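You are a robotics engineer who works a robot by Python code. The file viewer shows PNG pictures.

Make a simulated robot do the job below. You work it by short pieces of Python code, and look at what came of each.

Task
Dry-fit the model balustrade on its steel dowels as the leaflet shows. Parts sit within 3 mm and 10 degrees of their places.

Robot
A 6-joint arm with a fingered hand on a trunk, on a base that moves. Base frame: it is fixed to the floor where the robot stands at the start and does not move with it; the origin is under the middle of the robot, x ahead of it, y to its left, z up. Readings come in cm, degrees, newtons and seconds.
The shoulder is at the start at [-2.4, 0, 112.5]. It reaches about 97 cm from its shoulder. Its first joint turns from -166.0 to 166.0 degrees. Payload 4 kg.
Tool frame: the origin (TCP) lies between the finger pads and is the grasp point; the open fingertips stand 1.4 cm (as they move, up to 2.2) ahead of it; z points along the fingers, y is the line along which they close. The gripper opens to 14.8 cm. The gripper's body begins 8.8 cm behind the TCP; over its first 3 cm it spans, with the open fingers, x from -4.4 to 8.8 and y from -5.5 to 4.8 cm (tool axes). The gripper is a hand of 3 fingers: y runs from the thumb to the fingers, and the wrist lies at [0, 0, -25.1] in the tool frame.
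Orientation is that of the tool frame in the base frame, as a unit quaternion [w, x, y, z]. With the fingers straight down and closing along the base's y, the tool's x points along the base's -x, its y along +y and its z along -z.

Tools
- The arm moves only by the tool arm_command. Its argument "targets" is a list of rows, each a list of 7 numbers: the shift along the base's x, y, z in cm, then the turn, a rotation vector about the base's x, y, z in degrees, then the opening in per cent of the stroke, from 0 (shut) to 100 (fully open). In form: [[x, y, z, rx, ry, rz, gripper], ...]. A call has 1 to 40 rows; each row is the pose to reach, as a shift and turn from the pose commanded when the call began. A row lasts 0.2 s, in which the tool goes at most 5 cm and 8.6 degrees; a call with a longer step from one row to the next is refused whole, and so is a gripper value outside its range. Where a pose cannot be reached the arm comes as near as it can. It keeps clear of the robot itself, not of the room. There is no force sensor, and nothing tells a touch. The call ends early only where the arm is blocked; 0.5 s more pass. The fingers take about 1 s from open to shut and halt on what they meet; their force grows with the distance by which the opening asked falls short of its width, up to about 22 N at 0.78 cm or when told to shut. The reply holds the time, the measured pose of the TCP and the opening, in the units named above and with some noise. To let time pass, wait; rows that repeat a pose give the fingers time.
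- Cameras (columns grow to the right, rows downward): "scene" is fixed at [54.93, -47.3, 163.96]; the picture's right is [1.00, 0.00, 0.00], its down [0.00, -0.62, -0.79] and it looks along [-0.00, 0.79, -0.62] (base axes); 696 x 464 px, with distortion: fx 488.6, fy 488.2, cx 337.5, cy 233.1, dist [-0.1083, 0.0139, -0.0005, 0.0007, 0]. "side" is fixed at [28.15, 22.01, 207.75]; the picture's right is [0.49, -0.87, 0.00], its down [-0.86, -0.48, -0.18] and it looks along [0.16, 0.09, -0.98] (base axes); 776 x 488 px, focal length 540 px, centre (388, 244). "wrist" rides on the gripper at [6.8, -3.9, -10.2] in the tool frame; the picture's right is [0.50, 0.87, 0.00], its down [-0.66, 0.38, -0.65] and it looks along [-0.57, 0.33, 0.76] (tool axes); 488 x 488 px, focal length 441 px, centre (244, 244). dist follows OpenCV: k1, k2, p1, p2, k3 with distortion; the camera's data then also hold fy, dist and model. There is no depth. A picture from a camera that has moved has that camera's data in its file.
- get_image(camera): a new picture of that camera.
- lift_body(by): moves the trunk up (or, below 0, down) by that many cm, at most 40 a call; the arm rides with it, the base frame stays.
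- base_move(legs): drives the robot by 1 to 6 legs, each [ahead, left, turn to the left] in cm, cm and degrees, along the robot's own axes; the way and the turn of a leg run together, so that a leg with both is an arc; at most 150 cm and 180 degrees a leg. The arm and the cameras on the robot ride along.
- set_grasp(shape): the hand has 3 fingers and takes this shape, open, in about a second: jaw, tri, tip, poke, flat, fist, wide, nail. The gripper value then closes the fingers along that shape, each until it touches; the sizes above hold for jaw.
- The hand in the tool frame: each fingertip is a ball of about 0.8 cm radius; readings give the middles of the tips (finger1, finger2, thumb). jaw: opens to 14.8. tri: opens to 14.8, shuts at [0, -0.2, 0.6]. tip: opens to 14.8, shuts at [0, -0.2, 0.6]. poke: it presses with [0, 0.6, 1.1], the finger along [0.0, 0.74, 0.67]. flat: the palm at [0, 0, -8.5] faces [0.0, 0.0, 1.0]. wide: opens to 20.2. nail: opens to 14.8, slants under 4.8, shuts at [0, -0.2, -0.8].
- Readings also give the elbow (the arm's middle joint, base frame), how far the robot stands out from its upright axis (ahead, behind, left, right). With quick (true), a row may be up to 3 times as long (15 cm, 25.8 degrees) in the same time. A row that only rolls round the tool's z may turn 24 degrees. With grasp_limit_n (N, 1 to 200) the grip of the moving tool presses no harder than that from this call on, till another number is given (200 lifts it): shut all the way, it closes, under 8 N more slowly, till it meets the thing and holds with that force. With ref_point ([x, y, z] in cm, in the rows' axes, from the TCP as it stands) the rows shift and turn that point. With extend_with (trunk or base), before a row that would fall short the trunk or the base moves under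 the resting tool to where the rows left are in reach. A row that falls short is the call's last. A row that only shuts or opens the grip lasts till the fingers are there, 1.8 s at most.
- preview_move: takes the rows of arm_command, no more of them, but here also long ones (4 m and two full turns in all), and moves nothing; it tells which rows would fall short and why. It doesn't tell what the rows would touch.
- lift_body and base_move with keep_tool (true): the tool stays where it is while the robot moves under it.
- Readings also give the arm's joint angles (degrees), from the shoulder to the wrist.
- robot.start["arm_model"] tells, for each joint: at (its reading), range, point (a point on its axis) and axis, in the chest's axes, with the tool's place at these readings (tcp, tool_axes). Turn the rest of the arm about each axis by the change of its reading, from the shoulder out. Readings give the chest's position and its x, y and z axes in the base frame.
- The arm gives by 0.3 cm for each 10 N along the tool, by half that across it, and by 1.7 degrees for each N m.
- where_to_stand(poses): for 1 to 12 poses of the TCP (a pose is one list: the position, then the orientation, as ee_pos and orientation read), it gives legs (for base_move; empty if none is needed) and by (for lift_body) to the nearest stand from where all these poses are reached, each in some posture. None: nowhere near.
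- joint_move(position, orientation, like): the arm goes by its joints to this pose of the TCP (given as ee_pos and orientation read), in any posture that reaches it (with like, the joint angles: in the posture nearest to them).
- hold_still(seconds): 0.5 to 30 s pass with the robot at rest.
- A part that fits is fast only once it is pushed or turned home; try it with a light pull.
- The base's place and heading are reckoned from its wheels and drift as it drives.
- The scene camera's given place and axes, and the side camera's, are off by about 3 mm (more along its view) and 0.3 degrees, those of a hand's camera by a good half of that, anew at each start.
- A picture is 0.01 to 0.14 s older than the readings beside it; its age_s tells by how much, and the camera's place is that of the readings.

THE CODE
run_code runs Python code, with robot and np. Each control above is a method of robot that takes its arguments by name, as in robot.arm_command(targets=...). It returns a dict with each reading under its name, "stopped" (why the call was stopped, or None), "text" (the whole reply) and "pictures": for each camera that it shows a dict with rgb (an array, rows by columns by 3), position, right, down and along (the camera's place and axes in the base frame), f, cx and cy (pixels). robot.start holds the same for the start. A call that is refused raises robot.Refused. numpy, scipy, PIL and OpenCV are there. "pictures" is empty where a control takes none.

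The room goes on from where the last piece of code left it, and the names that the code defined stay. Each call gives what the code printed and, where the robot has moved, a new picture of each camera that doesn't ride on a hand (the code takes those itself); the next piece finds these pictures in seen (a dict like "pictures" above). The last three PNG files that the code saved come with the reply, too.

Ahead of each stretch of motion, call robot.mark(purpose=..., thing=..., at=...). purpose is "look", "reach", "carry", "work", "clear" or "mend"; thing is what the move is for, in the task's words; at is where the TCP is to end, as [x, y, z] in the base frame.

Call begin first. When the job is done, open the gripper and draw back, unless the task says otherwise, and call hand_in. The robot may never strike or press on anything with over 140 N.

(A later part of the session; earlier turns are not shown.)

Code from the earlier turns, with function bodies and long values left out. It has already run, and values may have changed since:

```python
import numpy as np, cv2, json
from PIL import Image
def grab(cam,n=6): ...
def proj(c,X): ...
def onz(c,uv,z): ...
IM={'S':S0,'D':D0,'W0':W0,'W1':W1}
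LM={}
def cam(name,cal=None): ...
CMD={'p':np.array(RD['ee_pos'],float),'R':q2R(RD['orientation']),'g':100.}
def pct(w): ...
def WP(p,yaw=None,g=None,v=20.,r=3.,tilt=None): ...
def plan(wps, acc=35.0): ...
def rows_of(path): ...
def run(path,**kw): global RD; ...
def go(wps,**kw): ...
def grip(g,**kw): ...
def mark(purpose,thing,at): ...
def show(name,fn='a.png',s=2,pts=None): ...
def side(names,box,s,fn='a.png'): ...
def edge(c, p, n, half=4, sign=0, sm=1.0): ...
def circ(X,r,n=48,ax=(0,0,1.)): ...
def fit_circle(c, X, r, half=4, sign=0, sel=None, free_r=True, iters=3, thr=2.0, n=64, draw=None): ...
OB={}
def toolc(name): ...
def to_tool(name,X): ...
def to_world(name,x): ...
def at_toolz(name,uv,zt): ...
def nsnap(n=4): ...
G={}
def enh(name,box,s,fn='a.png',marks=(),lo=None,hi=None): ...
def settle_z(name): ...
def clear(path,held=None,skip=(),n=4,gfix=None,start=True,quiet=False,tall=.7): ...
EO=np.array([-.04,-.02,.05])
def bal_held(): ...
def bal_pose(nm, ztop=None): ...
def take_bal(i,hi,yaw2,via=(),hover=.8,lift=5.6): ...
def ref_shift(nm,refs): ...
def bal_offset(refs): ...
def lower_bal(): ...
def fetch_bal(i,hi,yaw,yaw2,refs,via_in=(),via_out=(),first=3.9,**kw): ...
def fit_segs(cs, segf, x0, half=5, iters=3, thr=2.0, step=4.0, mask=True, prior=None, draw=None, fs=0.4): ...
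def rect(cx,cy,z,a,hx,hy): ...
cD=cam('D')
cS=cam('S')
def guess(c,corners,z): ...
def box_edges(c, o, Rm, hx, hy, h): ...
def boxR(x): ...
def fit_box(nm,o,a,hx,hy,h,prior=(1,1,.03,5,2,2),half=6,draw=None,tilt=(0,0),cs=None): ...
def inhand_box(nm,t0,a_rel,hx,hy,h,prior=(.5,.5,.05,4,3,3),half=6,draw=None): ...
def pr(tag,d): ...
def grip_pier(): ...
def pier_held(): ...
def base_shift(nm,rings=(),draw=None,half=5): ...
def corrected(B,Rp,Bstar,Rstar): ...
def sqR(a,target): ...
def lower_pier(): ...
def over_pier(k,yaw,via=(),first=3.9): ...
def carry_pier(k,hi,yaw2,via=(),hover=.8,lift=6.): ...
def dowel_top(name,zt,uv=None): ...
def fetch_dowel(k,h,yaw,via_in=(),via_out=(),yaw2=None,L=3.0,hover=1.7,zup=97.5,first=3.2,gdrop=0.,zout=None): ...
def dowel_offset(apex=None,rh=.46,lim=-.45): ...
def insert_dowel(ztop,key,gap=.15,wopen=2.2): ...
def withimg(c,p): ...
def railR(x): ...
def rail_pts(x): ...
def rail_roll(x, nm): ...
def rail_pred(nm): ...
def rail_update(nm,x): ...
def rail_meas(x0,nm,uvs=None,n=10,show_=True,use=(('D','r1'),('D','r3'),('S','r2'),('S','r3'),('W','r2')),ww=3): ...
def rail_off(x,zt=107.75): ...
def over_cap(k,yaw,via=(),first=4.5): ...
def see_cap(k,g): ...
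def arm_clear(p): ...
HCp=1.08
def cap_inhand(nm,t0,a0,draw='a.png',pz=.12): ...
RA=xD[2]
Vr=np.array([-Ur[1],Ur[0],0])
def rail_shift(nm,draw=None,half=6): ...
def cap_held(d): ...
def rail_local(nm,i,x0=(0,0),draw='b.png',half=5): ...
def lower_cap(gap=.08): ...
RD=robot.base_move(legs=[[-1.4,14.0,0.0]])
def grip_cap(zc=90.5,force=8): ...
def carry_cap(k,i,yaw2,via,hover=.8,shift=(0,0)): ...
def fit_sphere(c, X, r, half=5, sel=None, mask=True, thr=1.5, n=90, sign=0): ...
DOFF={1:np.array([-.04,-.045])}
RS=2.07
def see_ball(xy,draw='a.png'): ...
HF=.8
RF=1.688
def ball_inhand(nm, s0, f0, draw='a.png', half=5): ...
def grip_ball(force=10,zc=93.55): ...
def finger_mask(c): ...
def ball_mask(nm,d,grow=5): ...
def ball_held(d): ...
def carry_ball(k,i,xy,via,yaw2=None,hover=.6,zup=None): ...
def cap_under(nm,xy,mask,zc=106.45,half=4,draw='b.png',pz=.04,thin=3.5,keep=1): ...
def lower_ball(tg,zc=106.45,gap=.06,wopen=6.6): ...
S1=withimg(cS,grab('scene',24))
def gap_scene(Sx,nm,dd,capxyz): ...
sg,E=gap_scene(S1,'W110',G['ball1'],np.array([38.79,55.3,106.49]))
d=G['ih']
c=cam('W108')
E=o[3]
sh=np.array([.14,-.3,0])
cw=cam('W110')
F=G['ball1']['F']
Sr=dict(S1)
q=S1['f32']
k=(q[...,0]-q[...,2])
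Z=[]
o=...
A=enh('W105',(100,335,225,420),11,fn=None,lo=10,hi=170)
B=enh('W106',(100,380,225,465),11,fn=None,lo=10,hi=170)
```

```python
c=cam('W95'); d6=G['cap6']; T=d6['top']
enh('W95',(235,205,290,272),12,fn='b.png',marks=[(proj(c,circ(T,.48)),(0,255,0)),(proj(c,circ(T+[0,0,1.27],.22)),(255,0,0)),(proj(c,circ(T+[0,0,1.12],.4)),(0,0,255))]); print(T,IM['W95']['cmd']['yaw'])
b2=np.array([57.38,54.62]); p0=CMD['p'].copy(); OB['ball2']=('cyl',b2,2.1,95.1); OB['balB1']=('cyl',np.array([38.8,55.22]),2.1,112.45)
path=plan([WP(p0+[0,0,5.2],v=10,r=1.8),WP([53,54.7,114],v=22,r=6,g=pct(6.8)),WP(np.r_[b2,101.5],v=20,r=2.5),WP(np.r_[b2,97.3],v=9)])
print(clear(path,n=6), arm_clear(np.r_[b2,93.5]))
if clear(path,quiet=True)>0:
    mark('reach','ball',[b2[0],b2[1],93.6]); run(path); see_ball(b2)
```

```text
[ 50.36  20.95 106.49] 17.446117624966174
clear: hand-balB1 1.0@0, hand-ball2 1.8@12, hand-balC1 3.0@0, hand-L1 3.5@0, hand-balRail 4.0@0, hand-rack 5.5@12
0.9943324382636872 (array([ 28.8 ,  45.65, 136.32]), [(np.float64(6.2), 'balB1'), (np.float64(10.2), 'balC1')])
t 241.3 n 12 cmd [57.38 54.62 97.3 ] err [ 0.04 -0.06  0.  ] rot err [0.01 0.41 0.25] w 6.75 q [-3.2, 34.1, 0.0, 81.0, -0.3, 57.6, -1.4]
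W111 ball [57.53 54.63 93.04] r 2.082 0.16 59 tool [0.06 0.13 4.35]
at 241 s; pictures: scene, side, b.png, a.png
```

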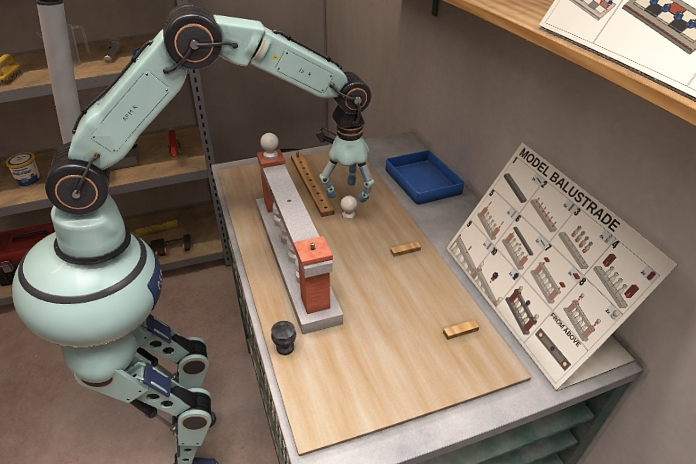

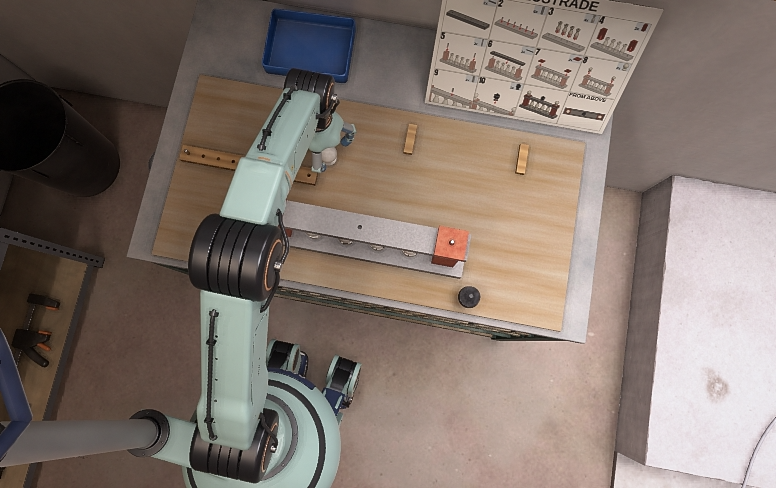

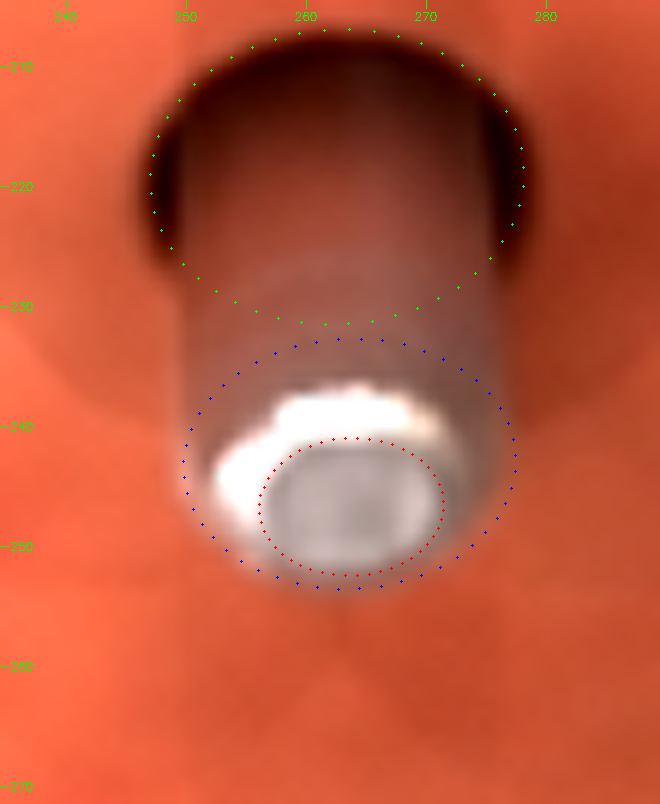

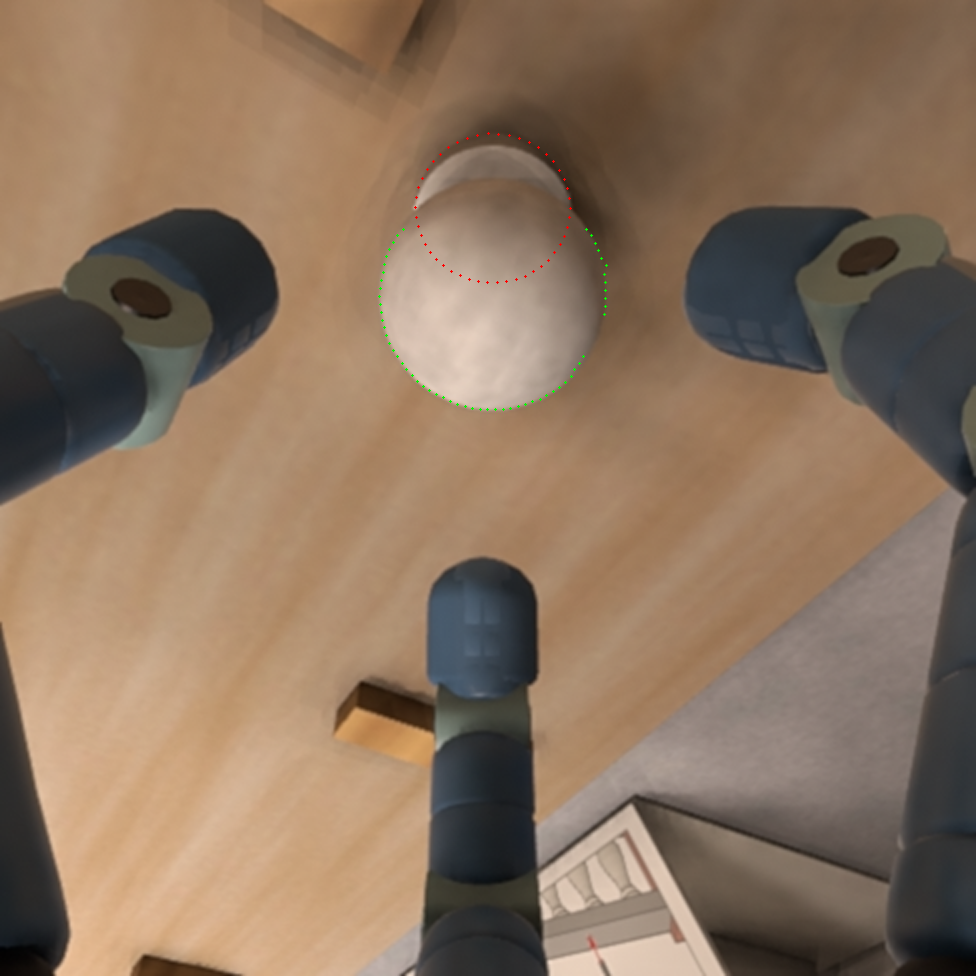

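```python
DOFF[6]=np.array([0.,0.]); grip_ball()
```

```text
t 242.7 n 5 cmd [57.46 54.77 93.55] err [-0.11 -0.03  0.13] rot err [0.01 0.41 0.25] w 6.75 q [-3.4, 37.1, 0.0, 82.4, -0.4, 53.3, -1.3]
W112 sphere [-0.05  0.04  0.54] r 2.075 0.21 78 | rim [-0.03  0.05  3.58] 0.003 25 free r 1.689 | lean [ 0.3  -0.45]
t 244.4 n 1 cmd [57.46 54.77 93.55] err [-0.09 -0.04  0.14] rot err [0.08 0.51 0.25] w 3.48 q [-3.4, 37.1, 0.0, 82.4, -0.4, 53.3, -1.3]
W113 sphere [-0.01  0.04  0.54] r 2.073 0.14 53 | rim [0.   0.05 3.58] 0.002 25 free r 1.69 | lean [ 0.13 -0.38]
[[2.3, 1.33, 0.65], [-2.26, 1.39, 0.55], [0.02, -2.53, 0.56]]
at 244 s; pictures: scene, side, b.png, a.png
```

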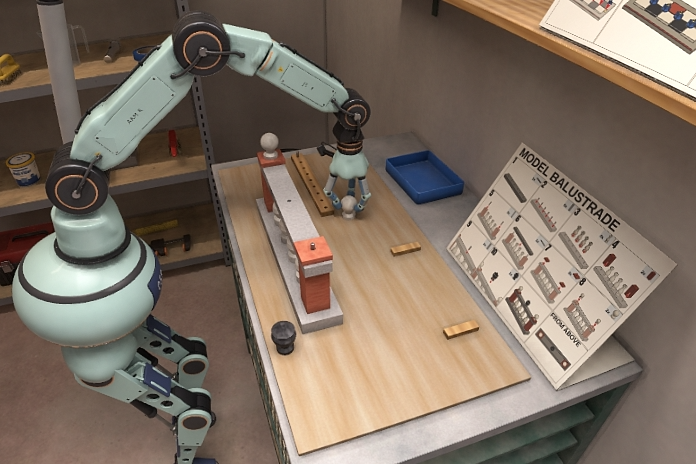

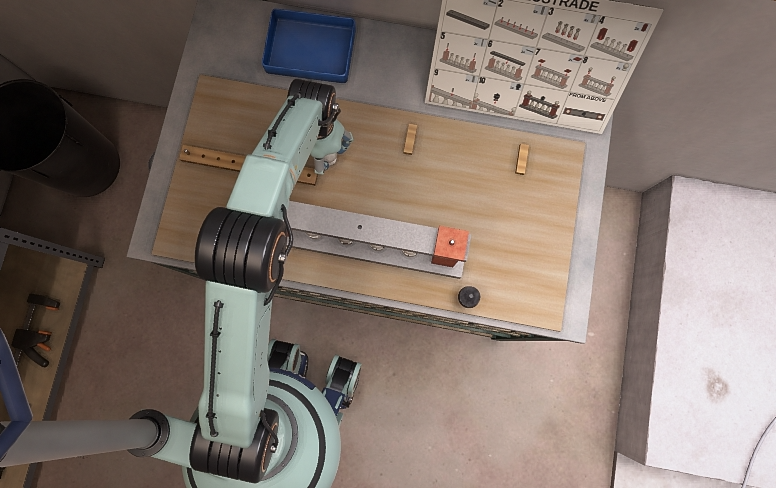

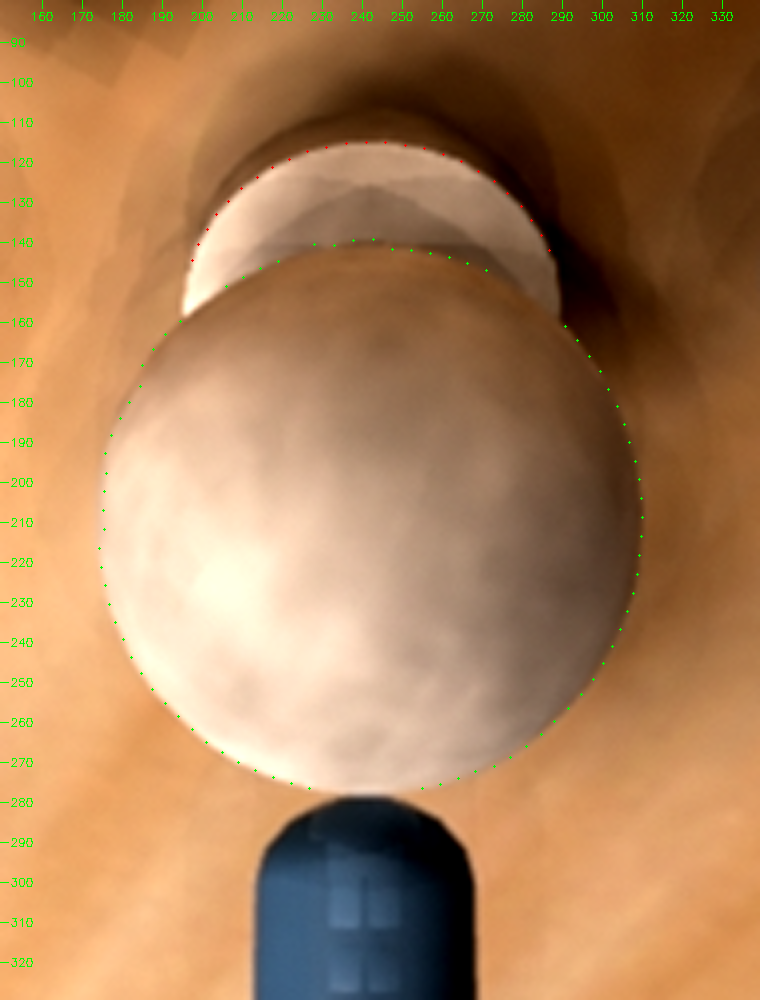

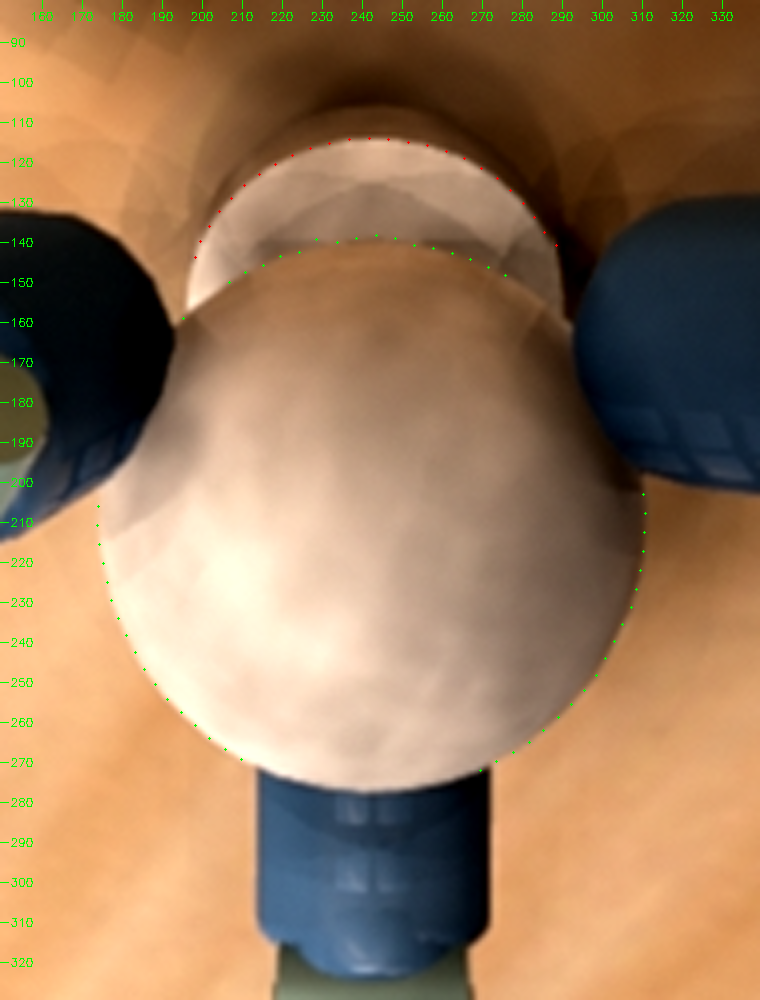

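```python
carry_ball('ball2',6,np.array([50.3,21.1]),via=[WP([57.2,50,113.5],v=20,r=11)],yaw2=RA-120)
print(G['ih']['F'])
```

```text
clear: held-L6 0.6@18, held-rack 1.8@1, held-balC6 1.9@18, hand-rack 1.9@0, held-balRail 3.0@18
t 248.5 n 18 cmd [ 50.28  21.12 112.71] err [ 0.02 -0.08  0.2 ] rot err [0.43 0.2  0.48] w 3.49 q [34.8, 16.0, 0.0, 86.9, 4.9, 71.1, -11.0]
W114 sphere [0.02 0.02 0.54] r 2.063 0.09 48 | rim [0.04 0.07 3.58] 0.008 22 free r 1.67 | lean [-0.69 -0.51]
cap [ 50.25  20.99 106.48  18.22] 0.13 [28  3 60 29  0]
foot [ 50.38  21.2  108.39] to dowel [-0.13 -0.22]
[ 50.37  21.2  109.19]
at 248 s; pictures: scene, side, a.png, b.png
```

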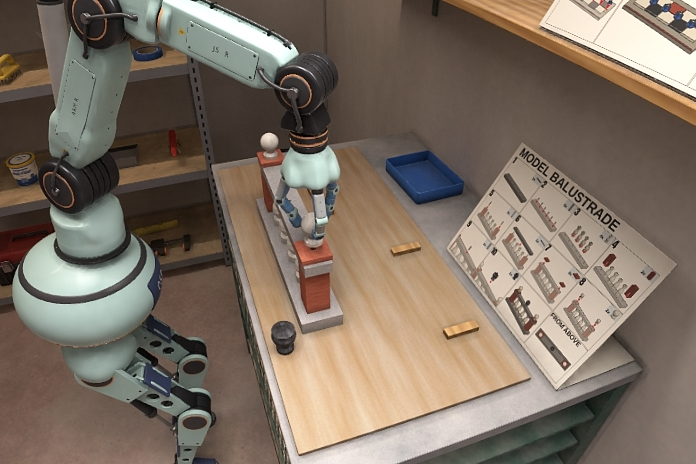

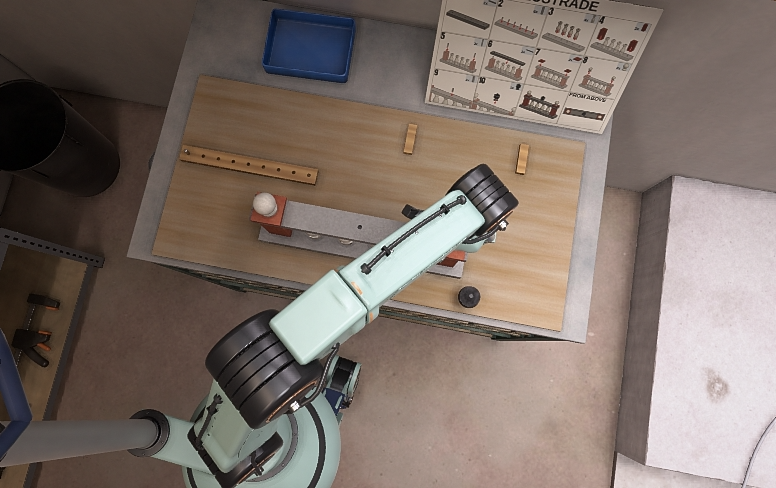

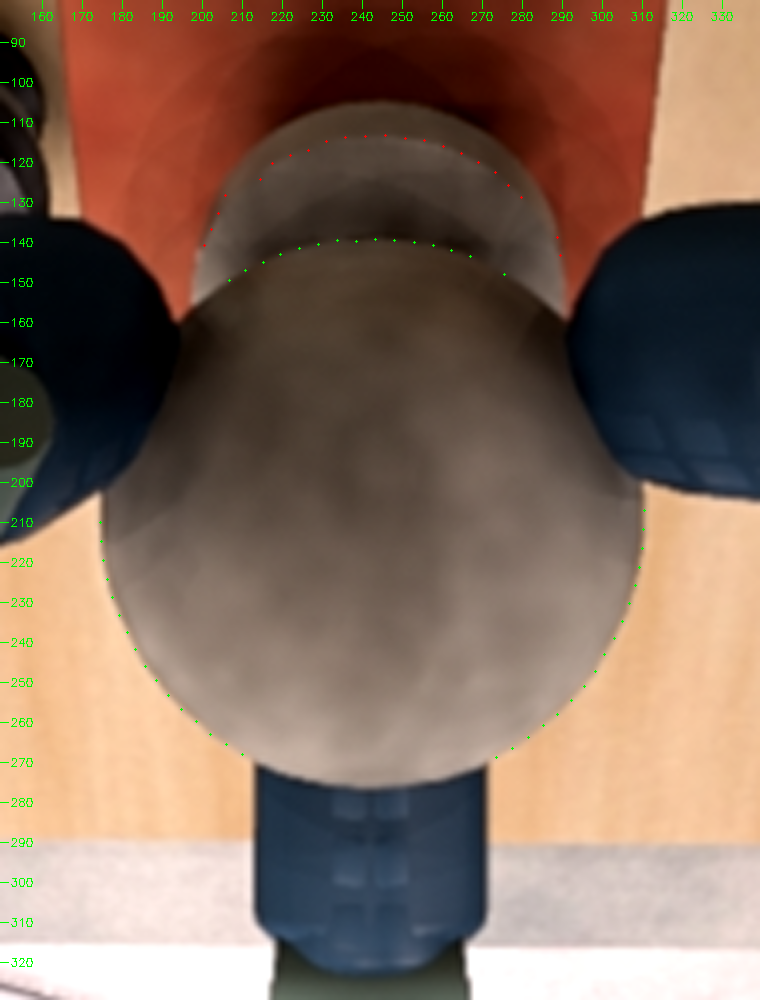

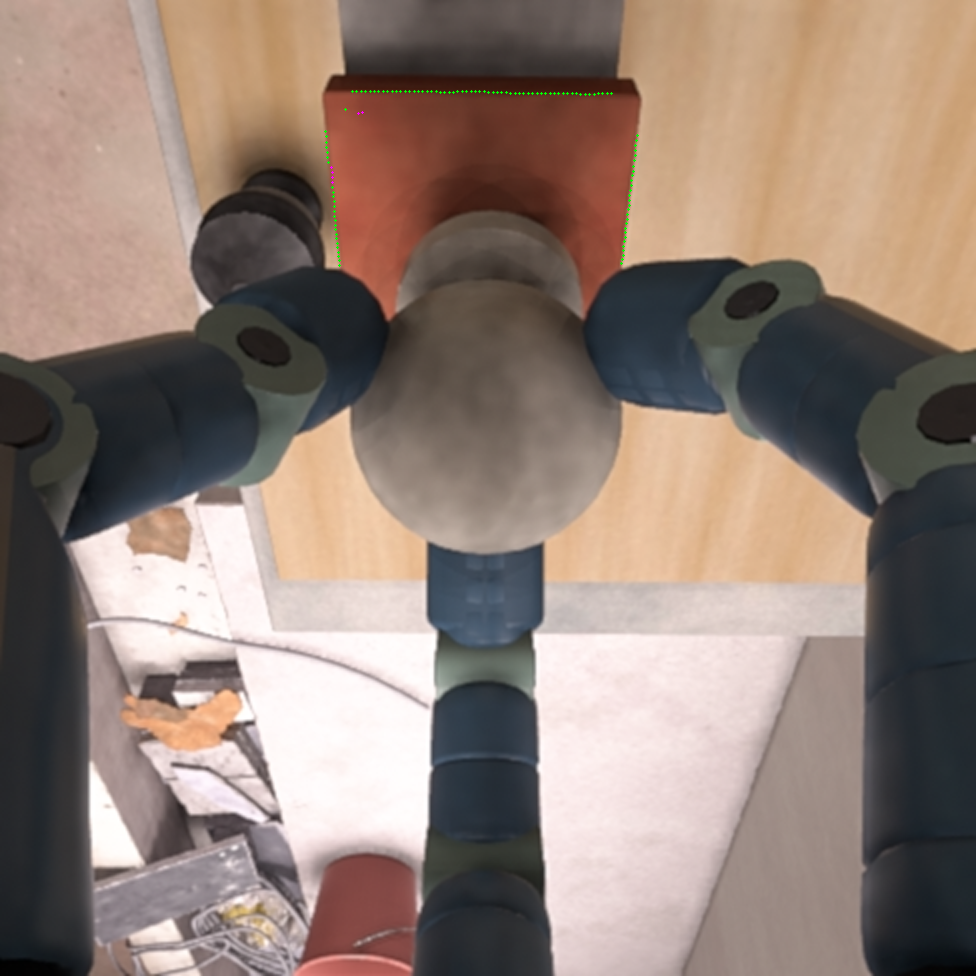

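```python
nm=G['hov']; d=G['ih']; c=cam(nm)
o=fit_circle(c,d['F']-[0,0,.7],RF,half=3,sel=lambda n,p:n[1]<-.55,thr=1,free_r=False); print('bottom circle vs rim',o[0]-d['F'],o[2],len(o[3]))
def segf(y):
    _,Vv=box_edges(c,y[:3],boxR([0,0,0,y[3],0,0]),2.89,2.89,HCp); L_=lambda a,b,t0,t1:(Vv[a]+(Vv[b]-Vv[a])*t0,Vv[a]+(Vv[b]-Vv[a])*t1)
    return [L_((1,1,0),(-1,1,0),0,1),L_((1,1,1),(-1,1,1),.08,.92),L_((1,1,0),(1,-1,0),0,.68),L_((-1,1,0),(-1,-1,0),0,.68)]
y,r_,n=fit_segs(c,segf,[50.25,20.99,106.48,18.3],half=3,step=2,mask=False,prior=[.5,.5,.3,3],draw='b.png'); print(y,r_,n,'foot',d['B'],'tool',to_tool(nm,y[:3]),d['b'])
G['cy']=y
```

```text
bottom circle vs rim [ 0.   0.  -0.7] 0.0015101401791857757 20
[ 50.25  20.99 106.48  18.19] 0.14 [ 8 63 40 42] foot [ 50.38  21.2  108.39] tool [-0.2   0.    6.29] [0.05 0.08 4.38]
at 248 s; pictures: b.png
```

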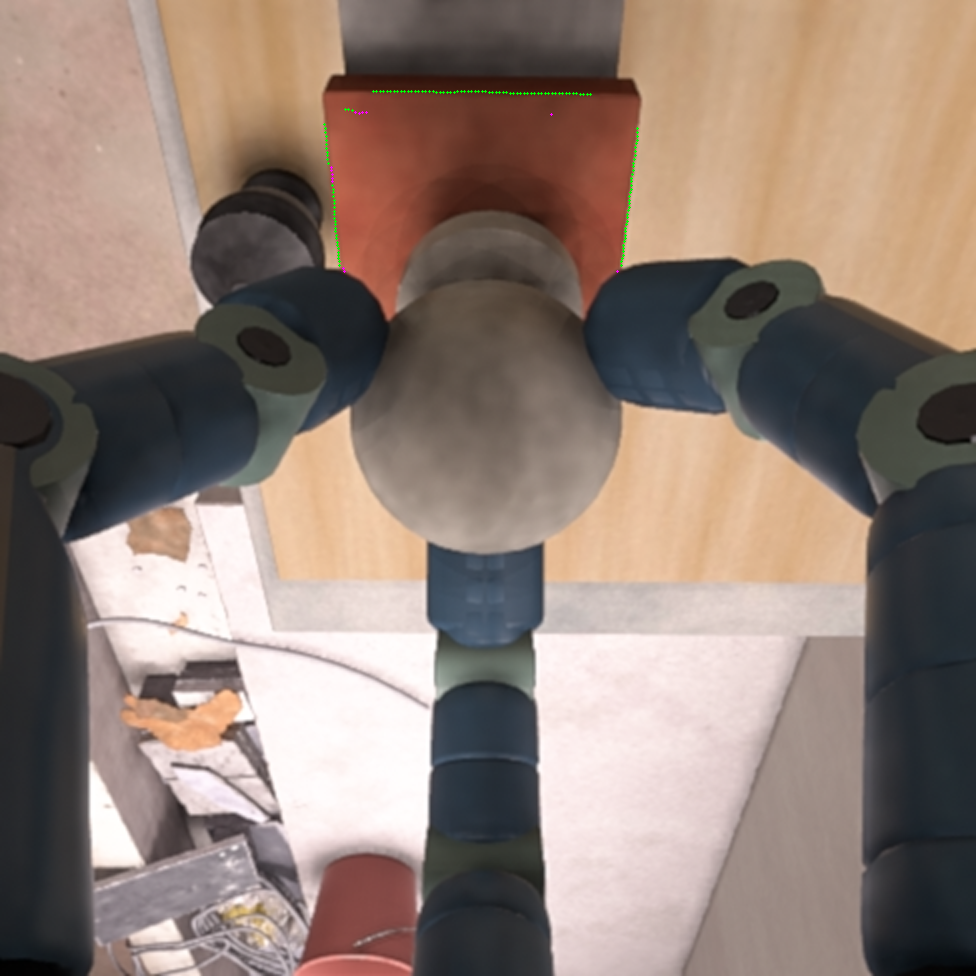

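```python
x0=np.r_[np.array([50.25,20.99,106.48])+Vr*.33,18.3]
y,r_,n=fit_segs(c,segf,x0,half=3,step=2,mask=False,prior=[.5,.5,.3,3],draw='b.png'); print(y,r_,n,'foot',d['B'],'tool',to_tool(nm,y[:3]),d['b'])
G['cy']=y
```

```text
[ 50.16  21.28 106.47  18.18] 0.15 [80 64 45 47] foot [ 50.38  21.2  108.39] tool [ 0.07 -0.15  6.3 ] [0.05 0.08 4.38]
at 248 s; pictures: b.png
```

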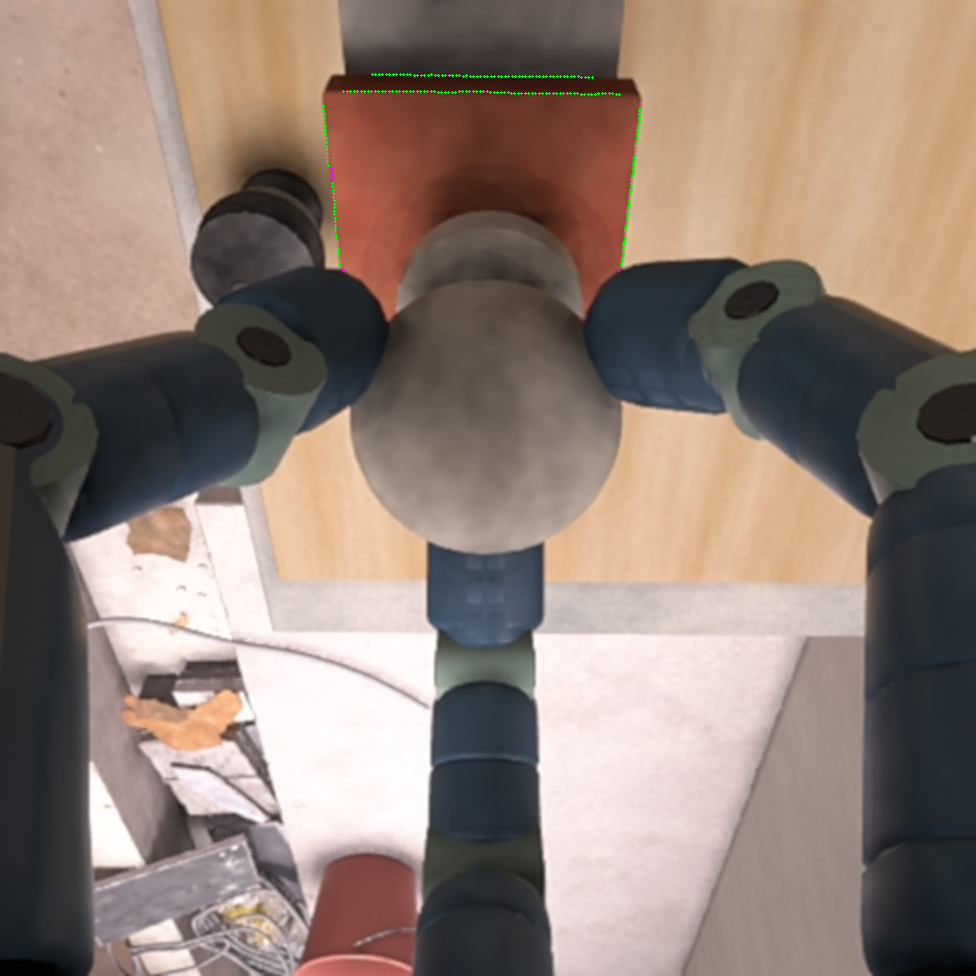

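```python
lower_ball(G['cy'][:2]+DOFF[6],zc=106.47,gap=.03)
```

```text
corr [-0.22  0.07]
t 250.3 n 7 cmd [ 50.06  21.2  110.82] err [-0.02 -0.08  0.23] rot err [0.34 0.13 0.48] w 3.49 q [34.6, 16.2, 0.0, 89.7, 4.9, 68.1, -11.1]
W115 sphere [0.   0.05 0.54] r 2.068 0.14 48 | rim [0.02 0.07 3.58] 0.003 25 free r 1.689 | lean [-0.28 -0.5 ]
t 251.4 n 1 cmd [ 50.06  21.2  110.82] err [-0.07 -0.05  0.05] rot err [0.43 0.2  0.48] w 6.62 q [34.6, 16.3, 0.0, 89.7, 4.9, 68.1, -11.1]
W116 sphere [-0.06  0.11  0.54] r 2.088 0.11 78 | rim [-0.03  0.1   3.58] 0.002 25 free r 1.692 | lean [ 0.18 -0.97]
cap [ 50.2   21.24 106.44  18.19] 0.13 [49 69 66 51  0]
foot - cap [-0.   -0.04]
at 251 s; pictures: scene, side, b.png, a.png, c.png
```

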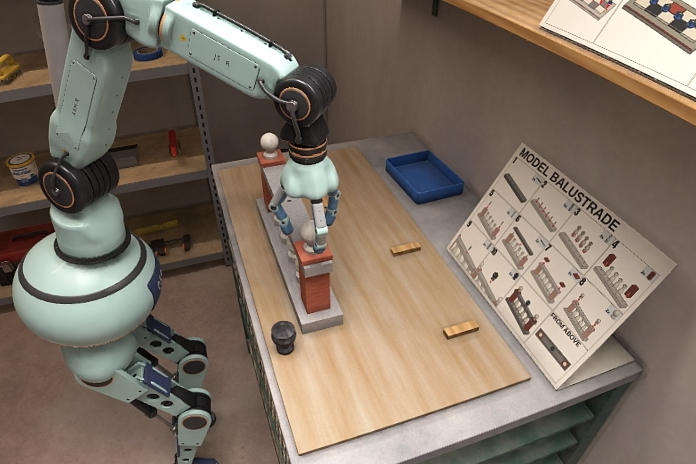

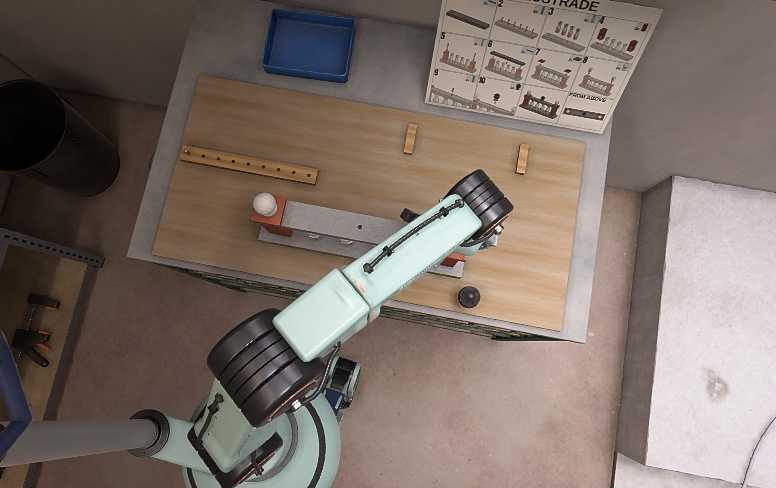

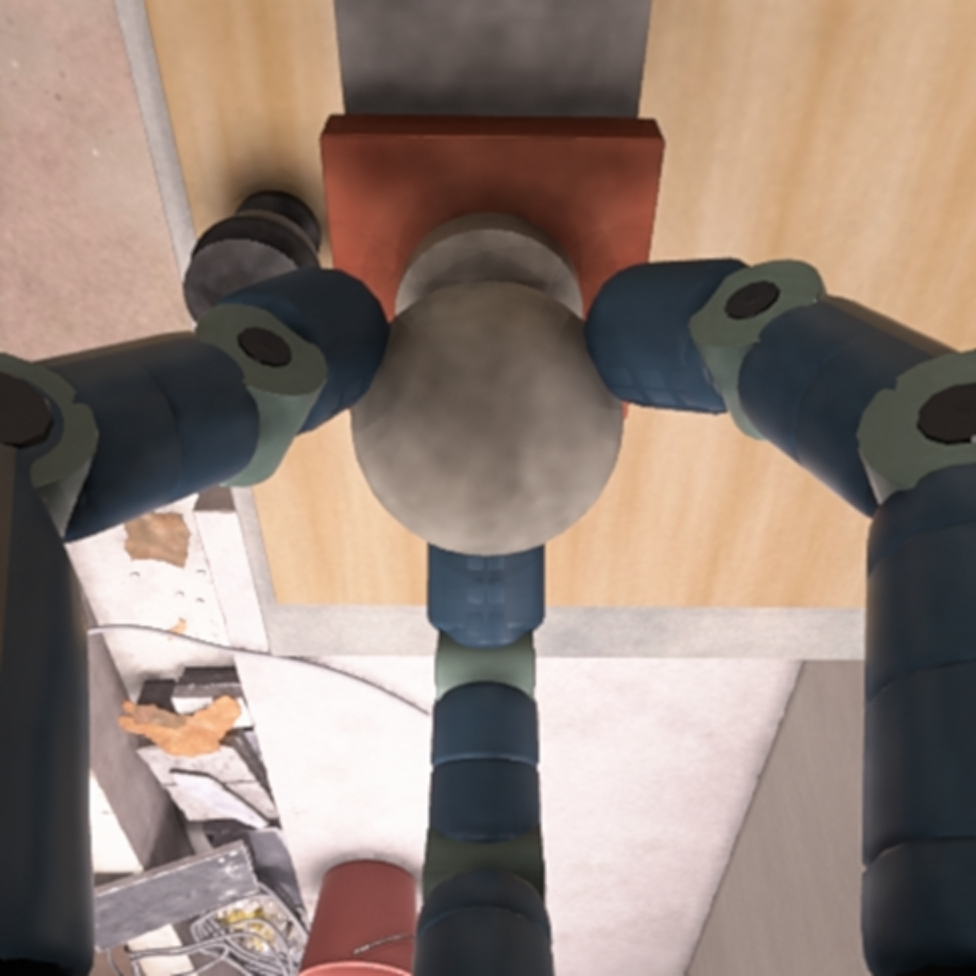

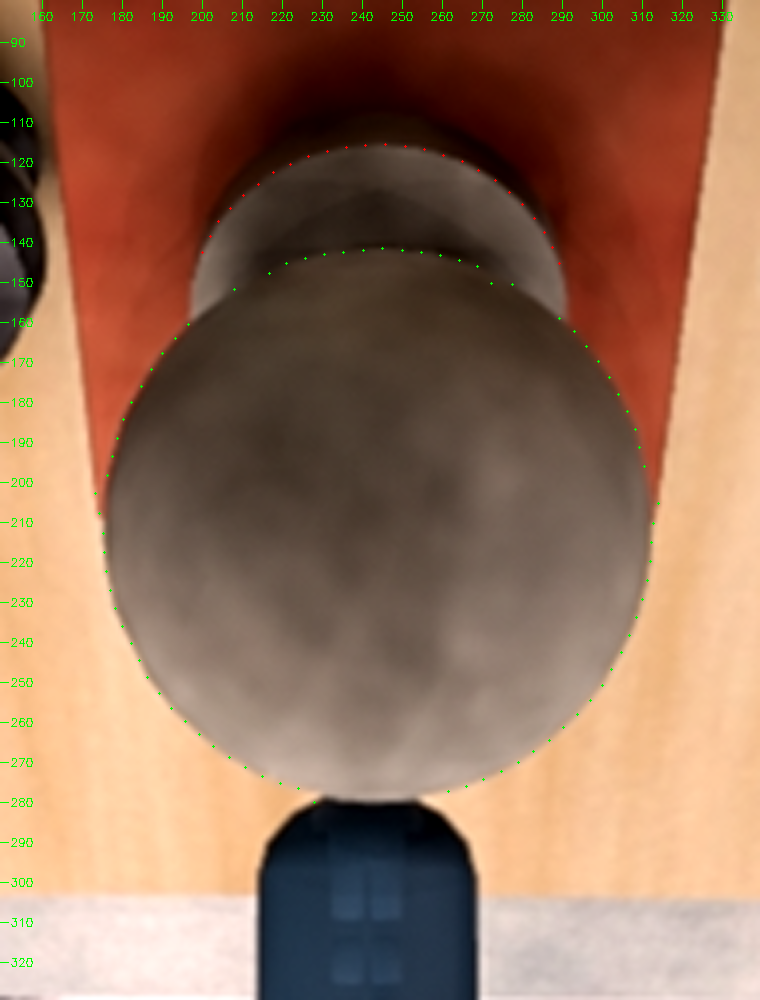

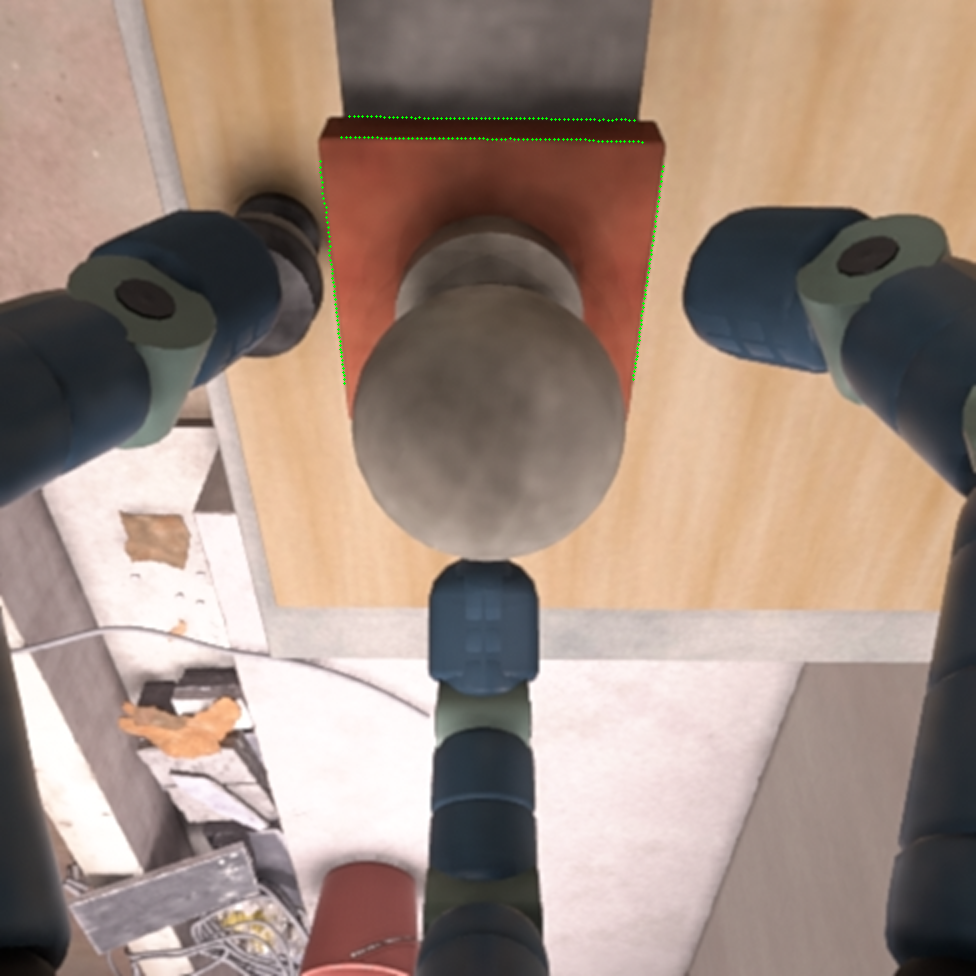

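```python
print(LM['d1'])
OB['balB6']=('cyl',np.array([50.2,21.22]),2.1,112.45); OB['balC6']=('box',np.array([50.2,21.24]),RA,2.9,2.9,106.47); OB.pop('L1',None); OB.pop('L6',None)
dd=np.array([42.72-.05,82.7+.24]); OB['d1']=('cyl',dd,.4,92.53); p0=CMD['p'].copy()
path=plan([WP(p0+[0,0,5.4],v=10,r=1.8),WP([49.5,58,113.5],v=24,r=12,g=pct(2.6)),WP(np.r_[dd,99.5],yaw=-80,g=pct(2.2),v=22,r=3),WP(np.r_[dd,94.6],v=9)])
m=clear(path,n=6); print(m, arm_clear(np.r_[dd,92.5]), arm_clear(np.array([49,60,112.])), len(path))
pv=robot.preview_move(targets=rows_of(path)); print(pv['text'][:200])
```

```text
[42.71 82.63 92.53]
clear: hand-balB6 1.0@0, hand-d1 1.3@21, hand-rack 2.6@21, hand-balC6 2.9@0, hand-balB1 3.4@11, hand-board 3.9@21
1.0430630663059888 (array([ 21.93,  60.02, 133.58]), [(np.float64(12.3), 'balB1'), (np.float64(15.3), 'board')]) (array([ 18.41,  45.29, 144.78]), [(np.float64(15.3), 'board'), (np.float64(18.1), 'balB1')]) 21
every row is in reach
fingertips at the last pose, as now bent (base frame): [[44.0, 86.8, 94.1], [45.3, 79.7, 94.1], [38.6, 82.1, 94.1]]
at 251 s; pictures: scene, side
```

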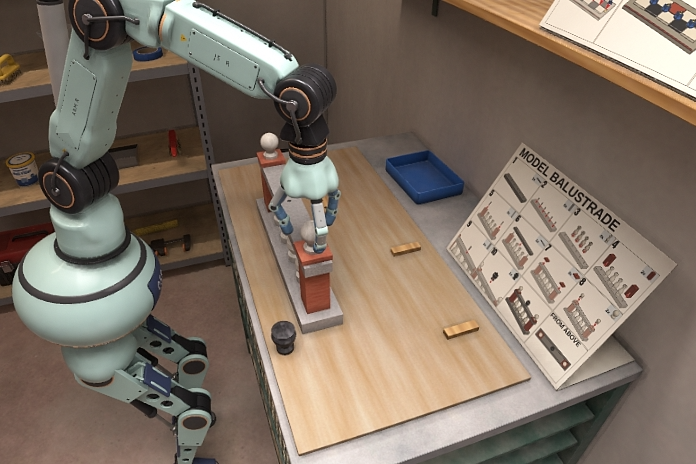

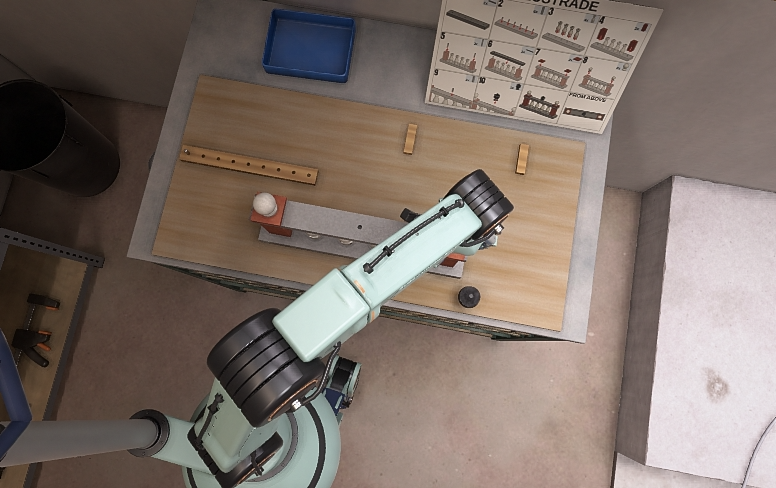

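```python
path=plan([WP(p0+[0,0,5.4],v=10,r=1.8),WP([50.3,60,114],v=24,r=12,g=pct(2.6)),WP(np.r_[dd,99.5],yaw=-80,g=pct(2.2),v=22,r=3),WP(np.r_[dd,94.6],v=9)])
m=clear(path,n=4); assert m>0
mark('reach','steel dowel',[dd[0],dd[1],92.5]); run(path)
a=G['ov']=nsnap(); settle_z(a); c=cam(a); zt=toolc(a)[0][2]-92.53
t=dowel_top(a,zt); X=to_world(a,t[0]); print(t,X)
enh(a,(200,110,290,230),8,marks=[(proj(c,circ(X,.24)),(0,255,0)),(proj(c,circ(np.r_[X[:2],90.55],.44)),(255,0,0))]); show(a,'b.png',pts={})
```

```text
clear: hand-balB6 1.0@0, hand-d1 1.3@21, hand-rack 2.6@21, hand-balC6 2.9@0
t 255.9 n 21 cmd [42.67 82.94 94.6 ] err [-0.02 -0.03  0.02] rot err [0.06 0.25 0.14] w 2.15 q [-34.5, 41.6, 0.0, 74.0, -4.8, 58.3, 40.7]
(array([ 0.12, -0.03,  2.1 ]), array([242.88, 177.76]), 0.25) [42.62 82.92 92.53]
at 256 s; pictures: scene, side, a.png, b.png
```

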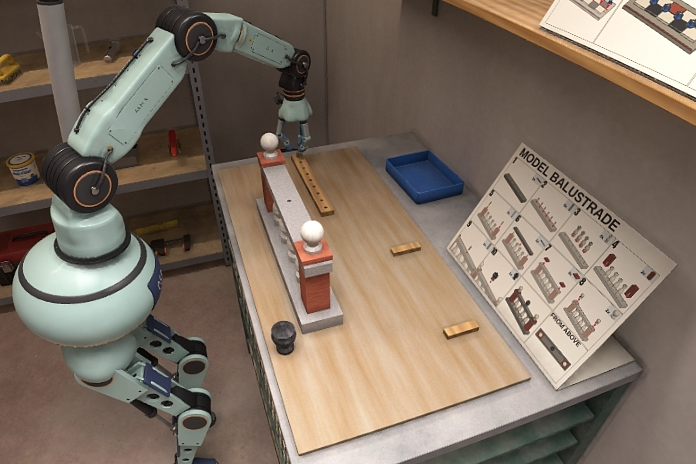

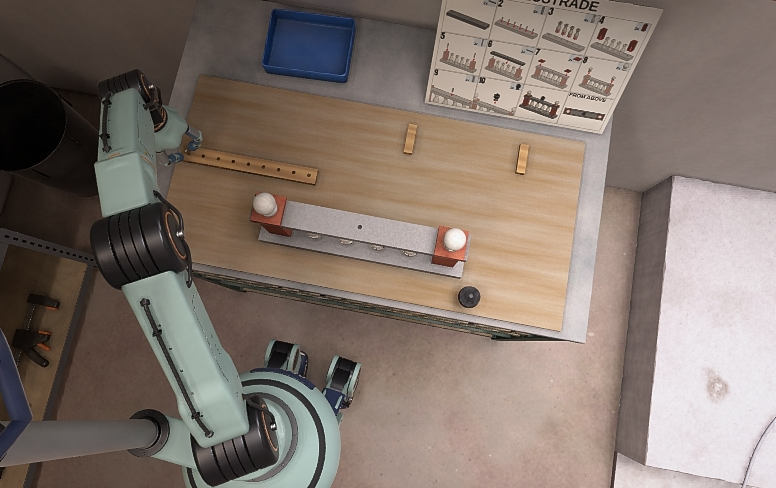

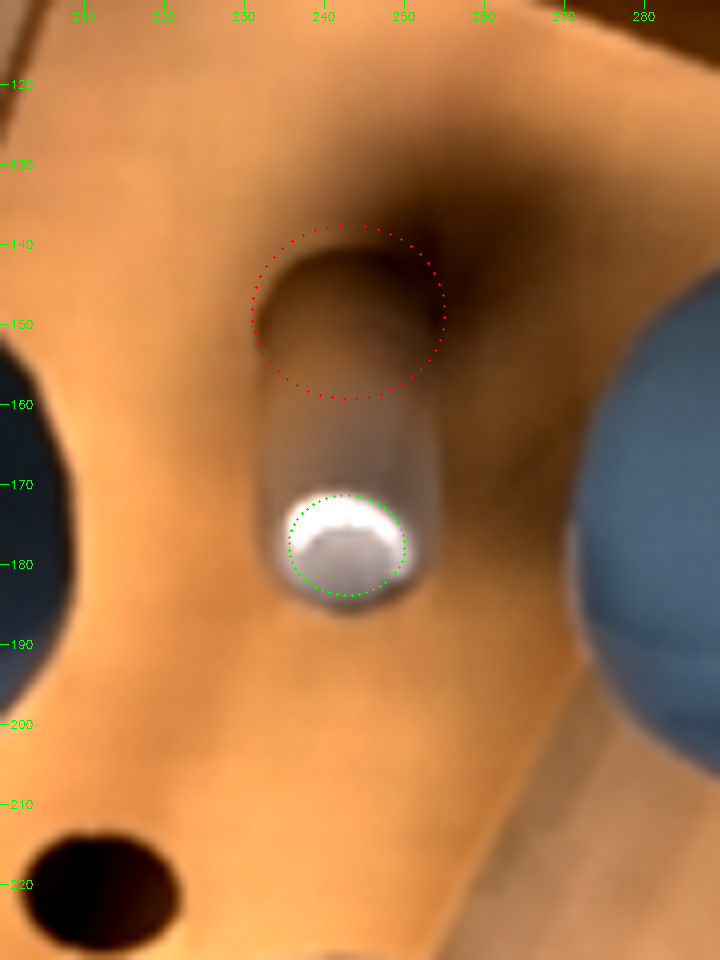

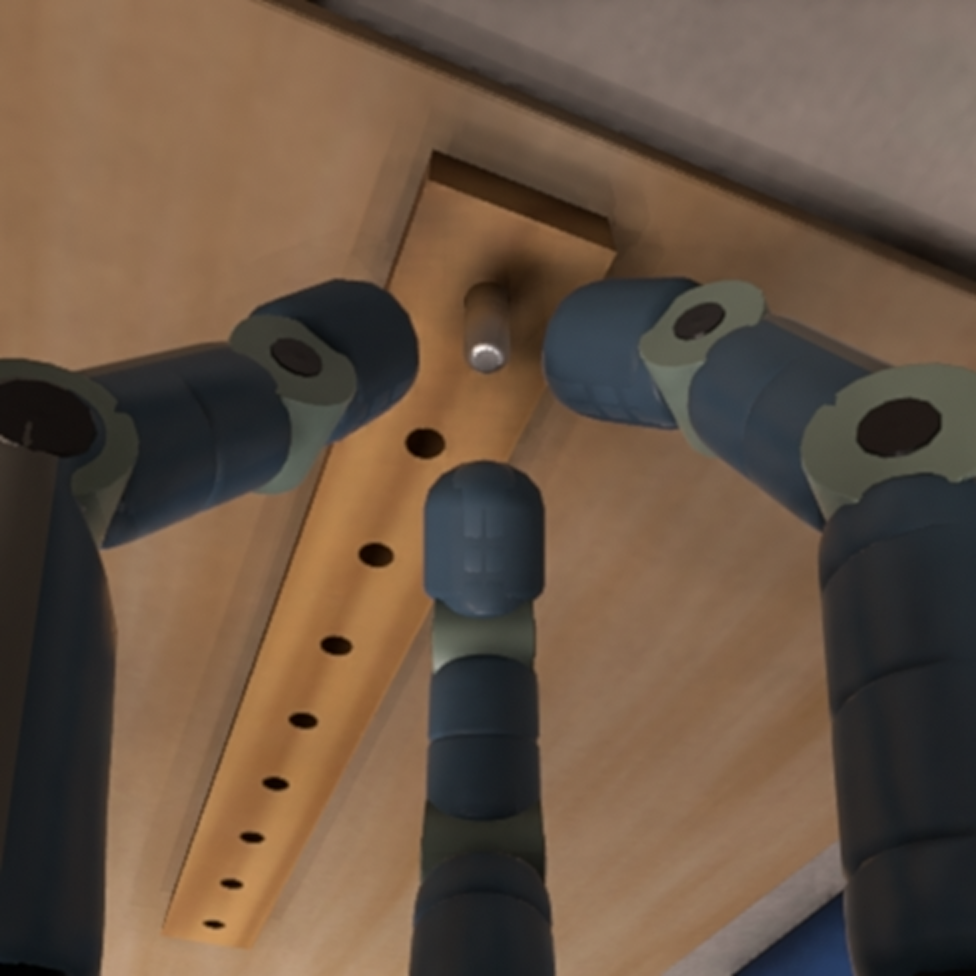

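```python
S2=withimg(cS,grab('scene',16)); D2=withimg(cD,grab('side',16)); IM['S2']=S2; IM['D2']=D2
X=at_toolz(a,(243.2,180.),zt); print(to_tool(a,X)); dxy=(X-to_world(a,[-.05,0,zt]))[:2]
g=np.r_[CMD['p'][:2]+dxy,92.55-EO[2]]
go([WP(g+[0,0,1.5],v=4,r=.2),WP(g,v=3.5)])
a=nsnap(); settle_z(a); zt=(CMD['p'][2]+EO[2])-92.53; t=dowel_top(a,zt); print('before grip',t)
assert np.linalg.norm(t[0][:2]-[-.05,0])<.3
grip(0,grasp_limit_n=12); b=nsnap(); settle_z(b); print(RD['fingertips'],dowel_top(b,zt)); G.update(pick=b,zt=zt,L=3.0)
box=(200,110,290,290); side([a,b],box,5)
```

```text
[0.05 0.02 2.1 ]
t 257.0 n 4 cmd [42.67 83.04 92.5 ] err [ 0.03 -0.16  0.08] rot err [0.22 0.26 0.14] w 2.15 q [-34.4, 43.4, 0.0, 74.4, -4.9, 56.1, 40.8]
before grip (array([-0.06, -0.02,  0.02]), array([239.97, 220.23]), 0.25)
t 258.4 n 1 cmd [42.67 83.04 92.5 ] err [ 0.02 -0.16  0.12] rot err [0.22 0.26 0.14] w 0.21 q [-34.4, 43.3, 0.0, 74.4, -4.9, 56.1, 40.8]
[[0.72, 0.47, 0.66], [-0.82, 0.41, 0.58], [-0.05, -0.9, 0.6]] (array([-0.09,  0.05,  0.02]), array([241.51, 221.83]), 0.25)
at 258 s; pictures: scene, side, a.png
```

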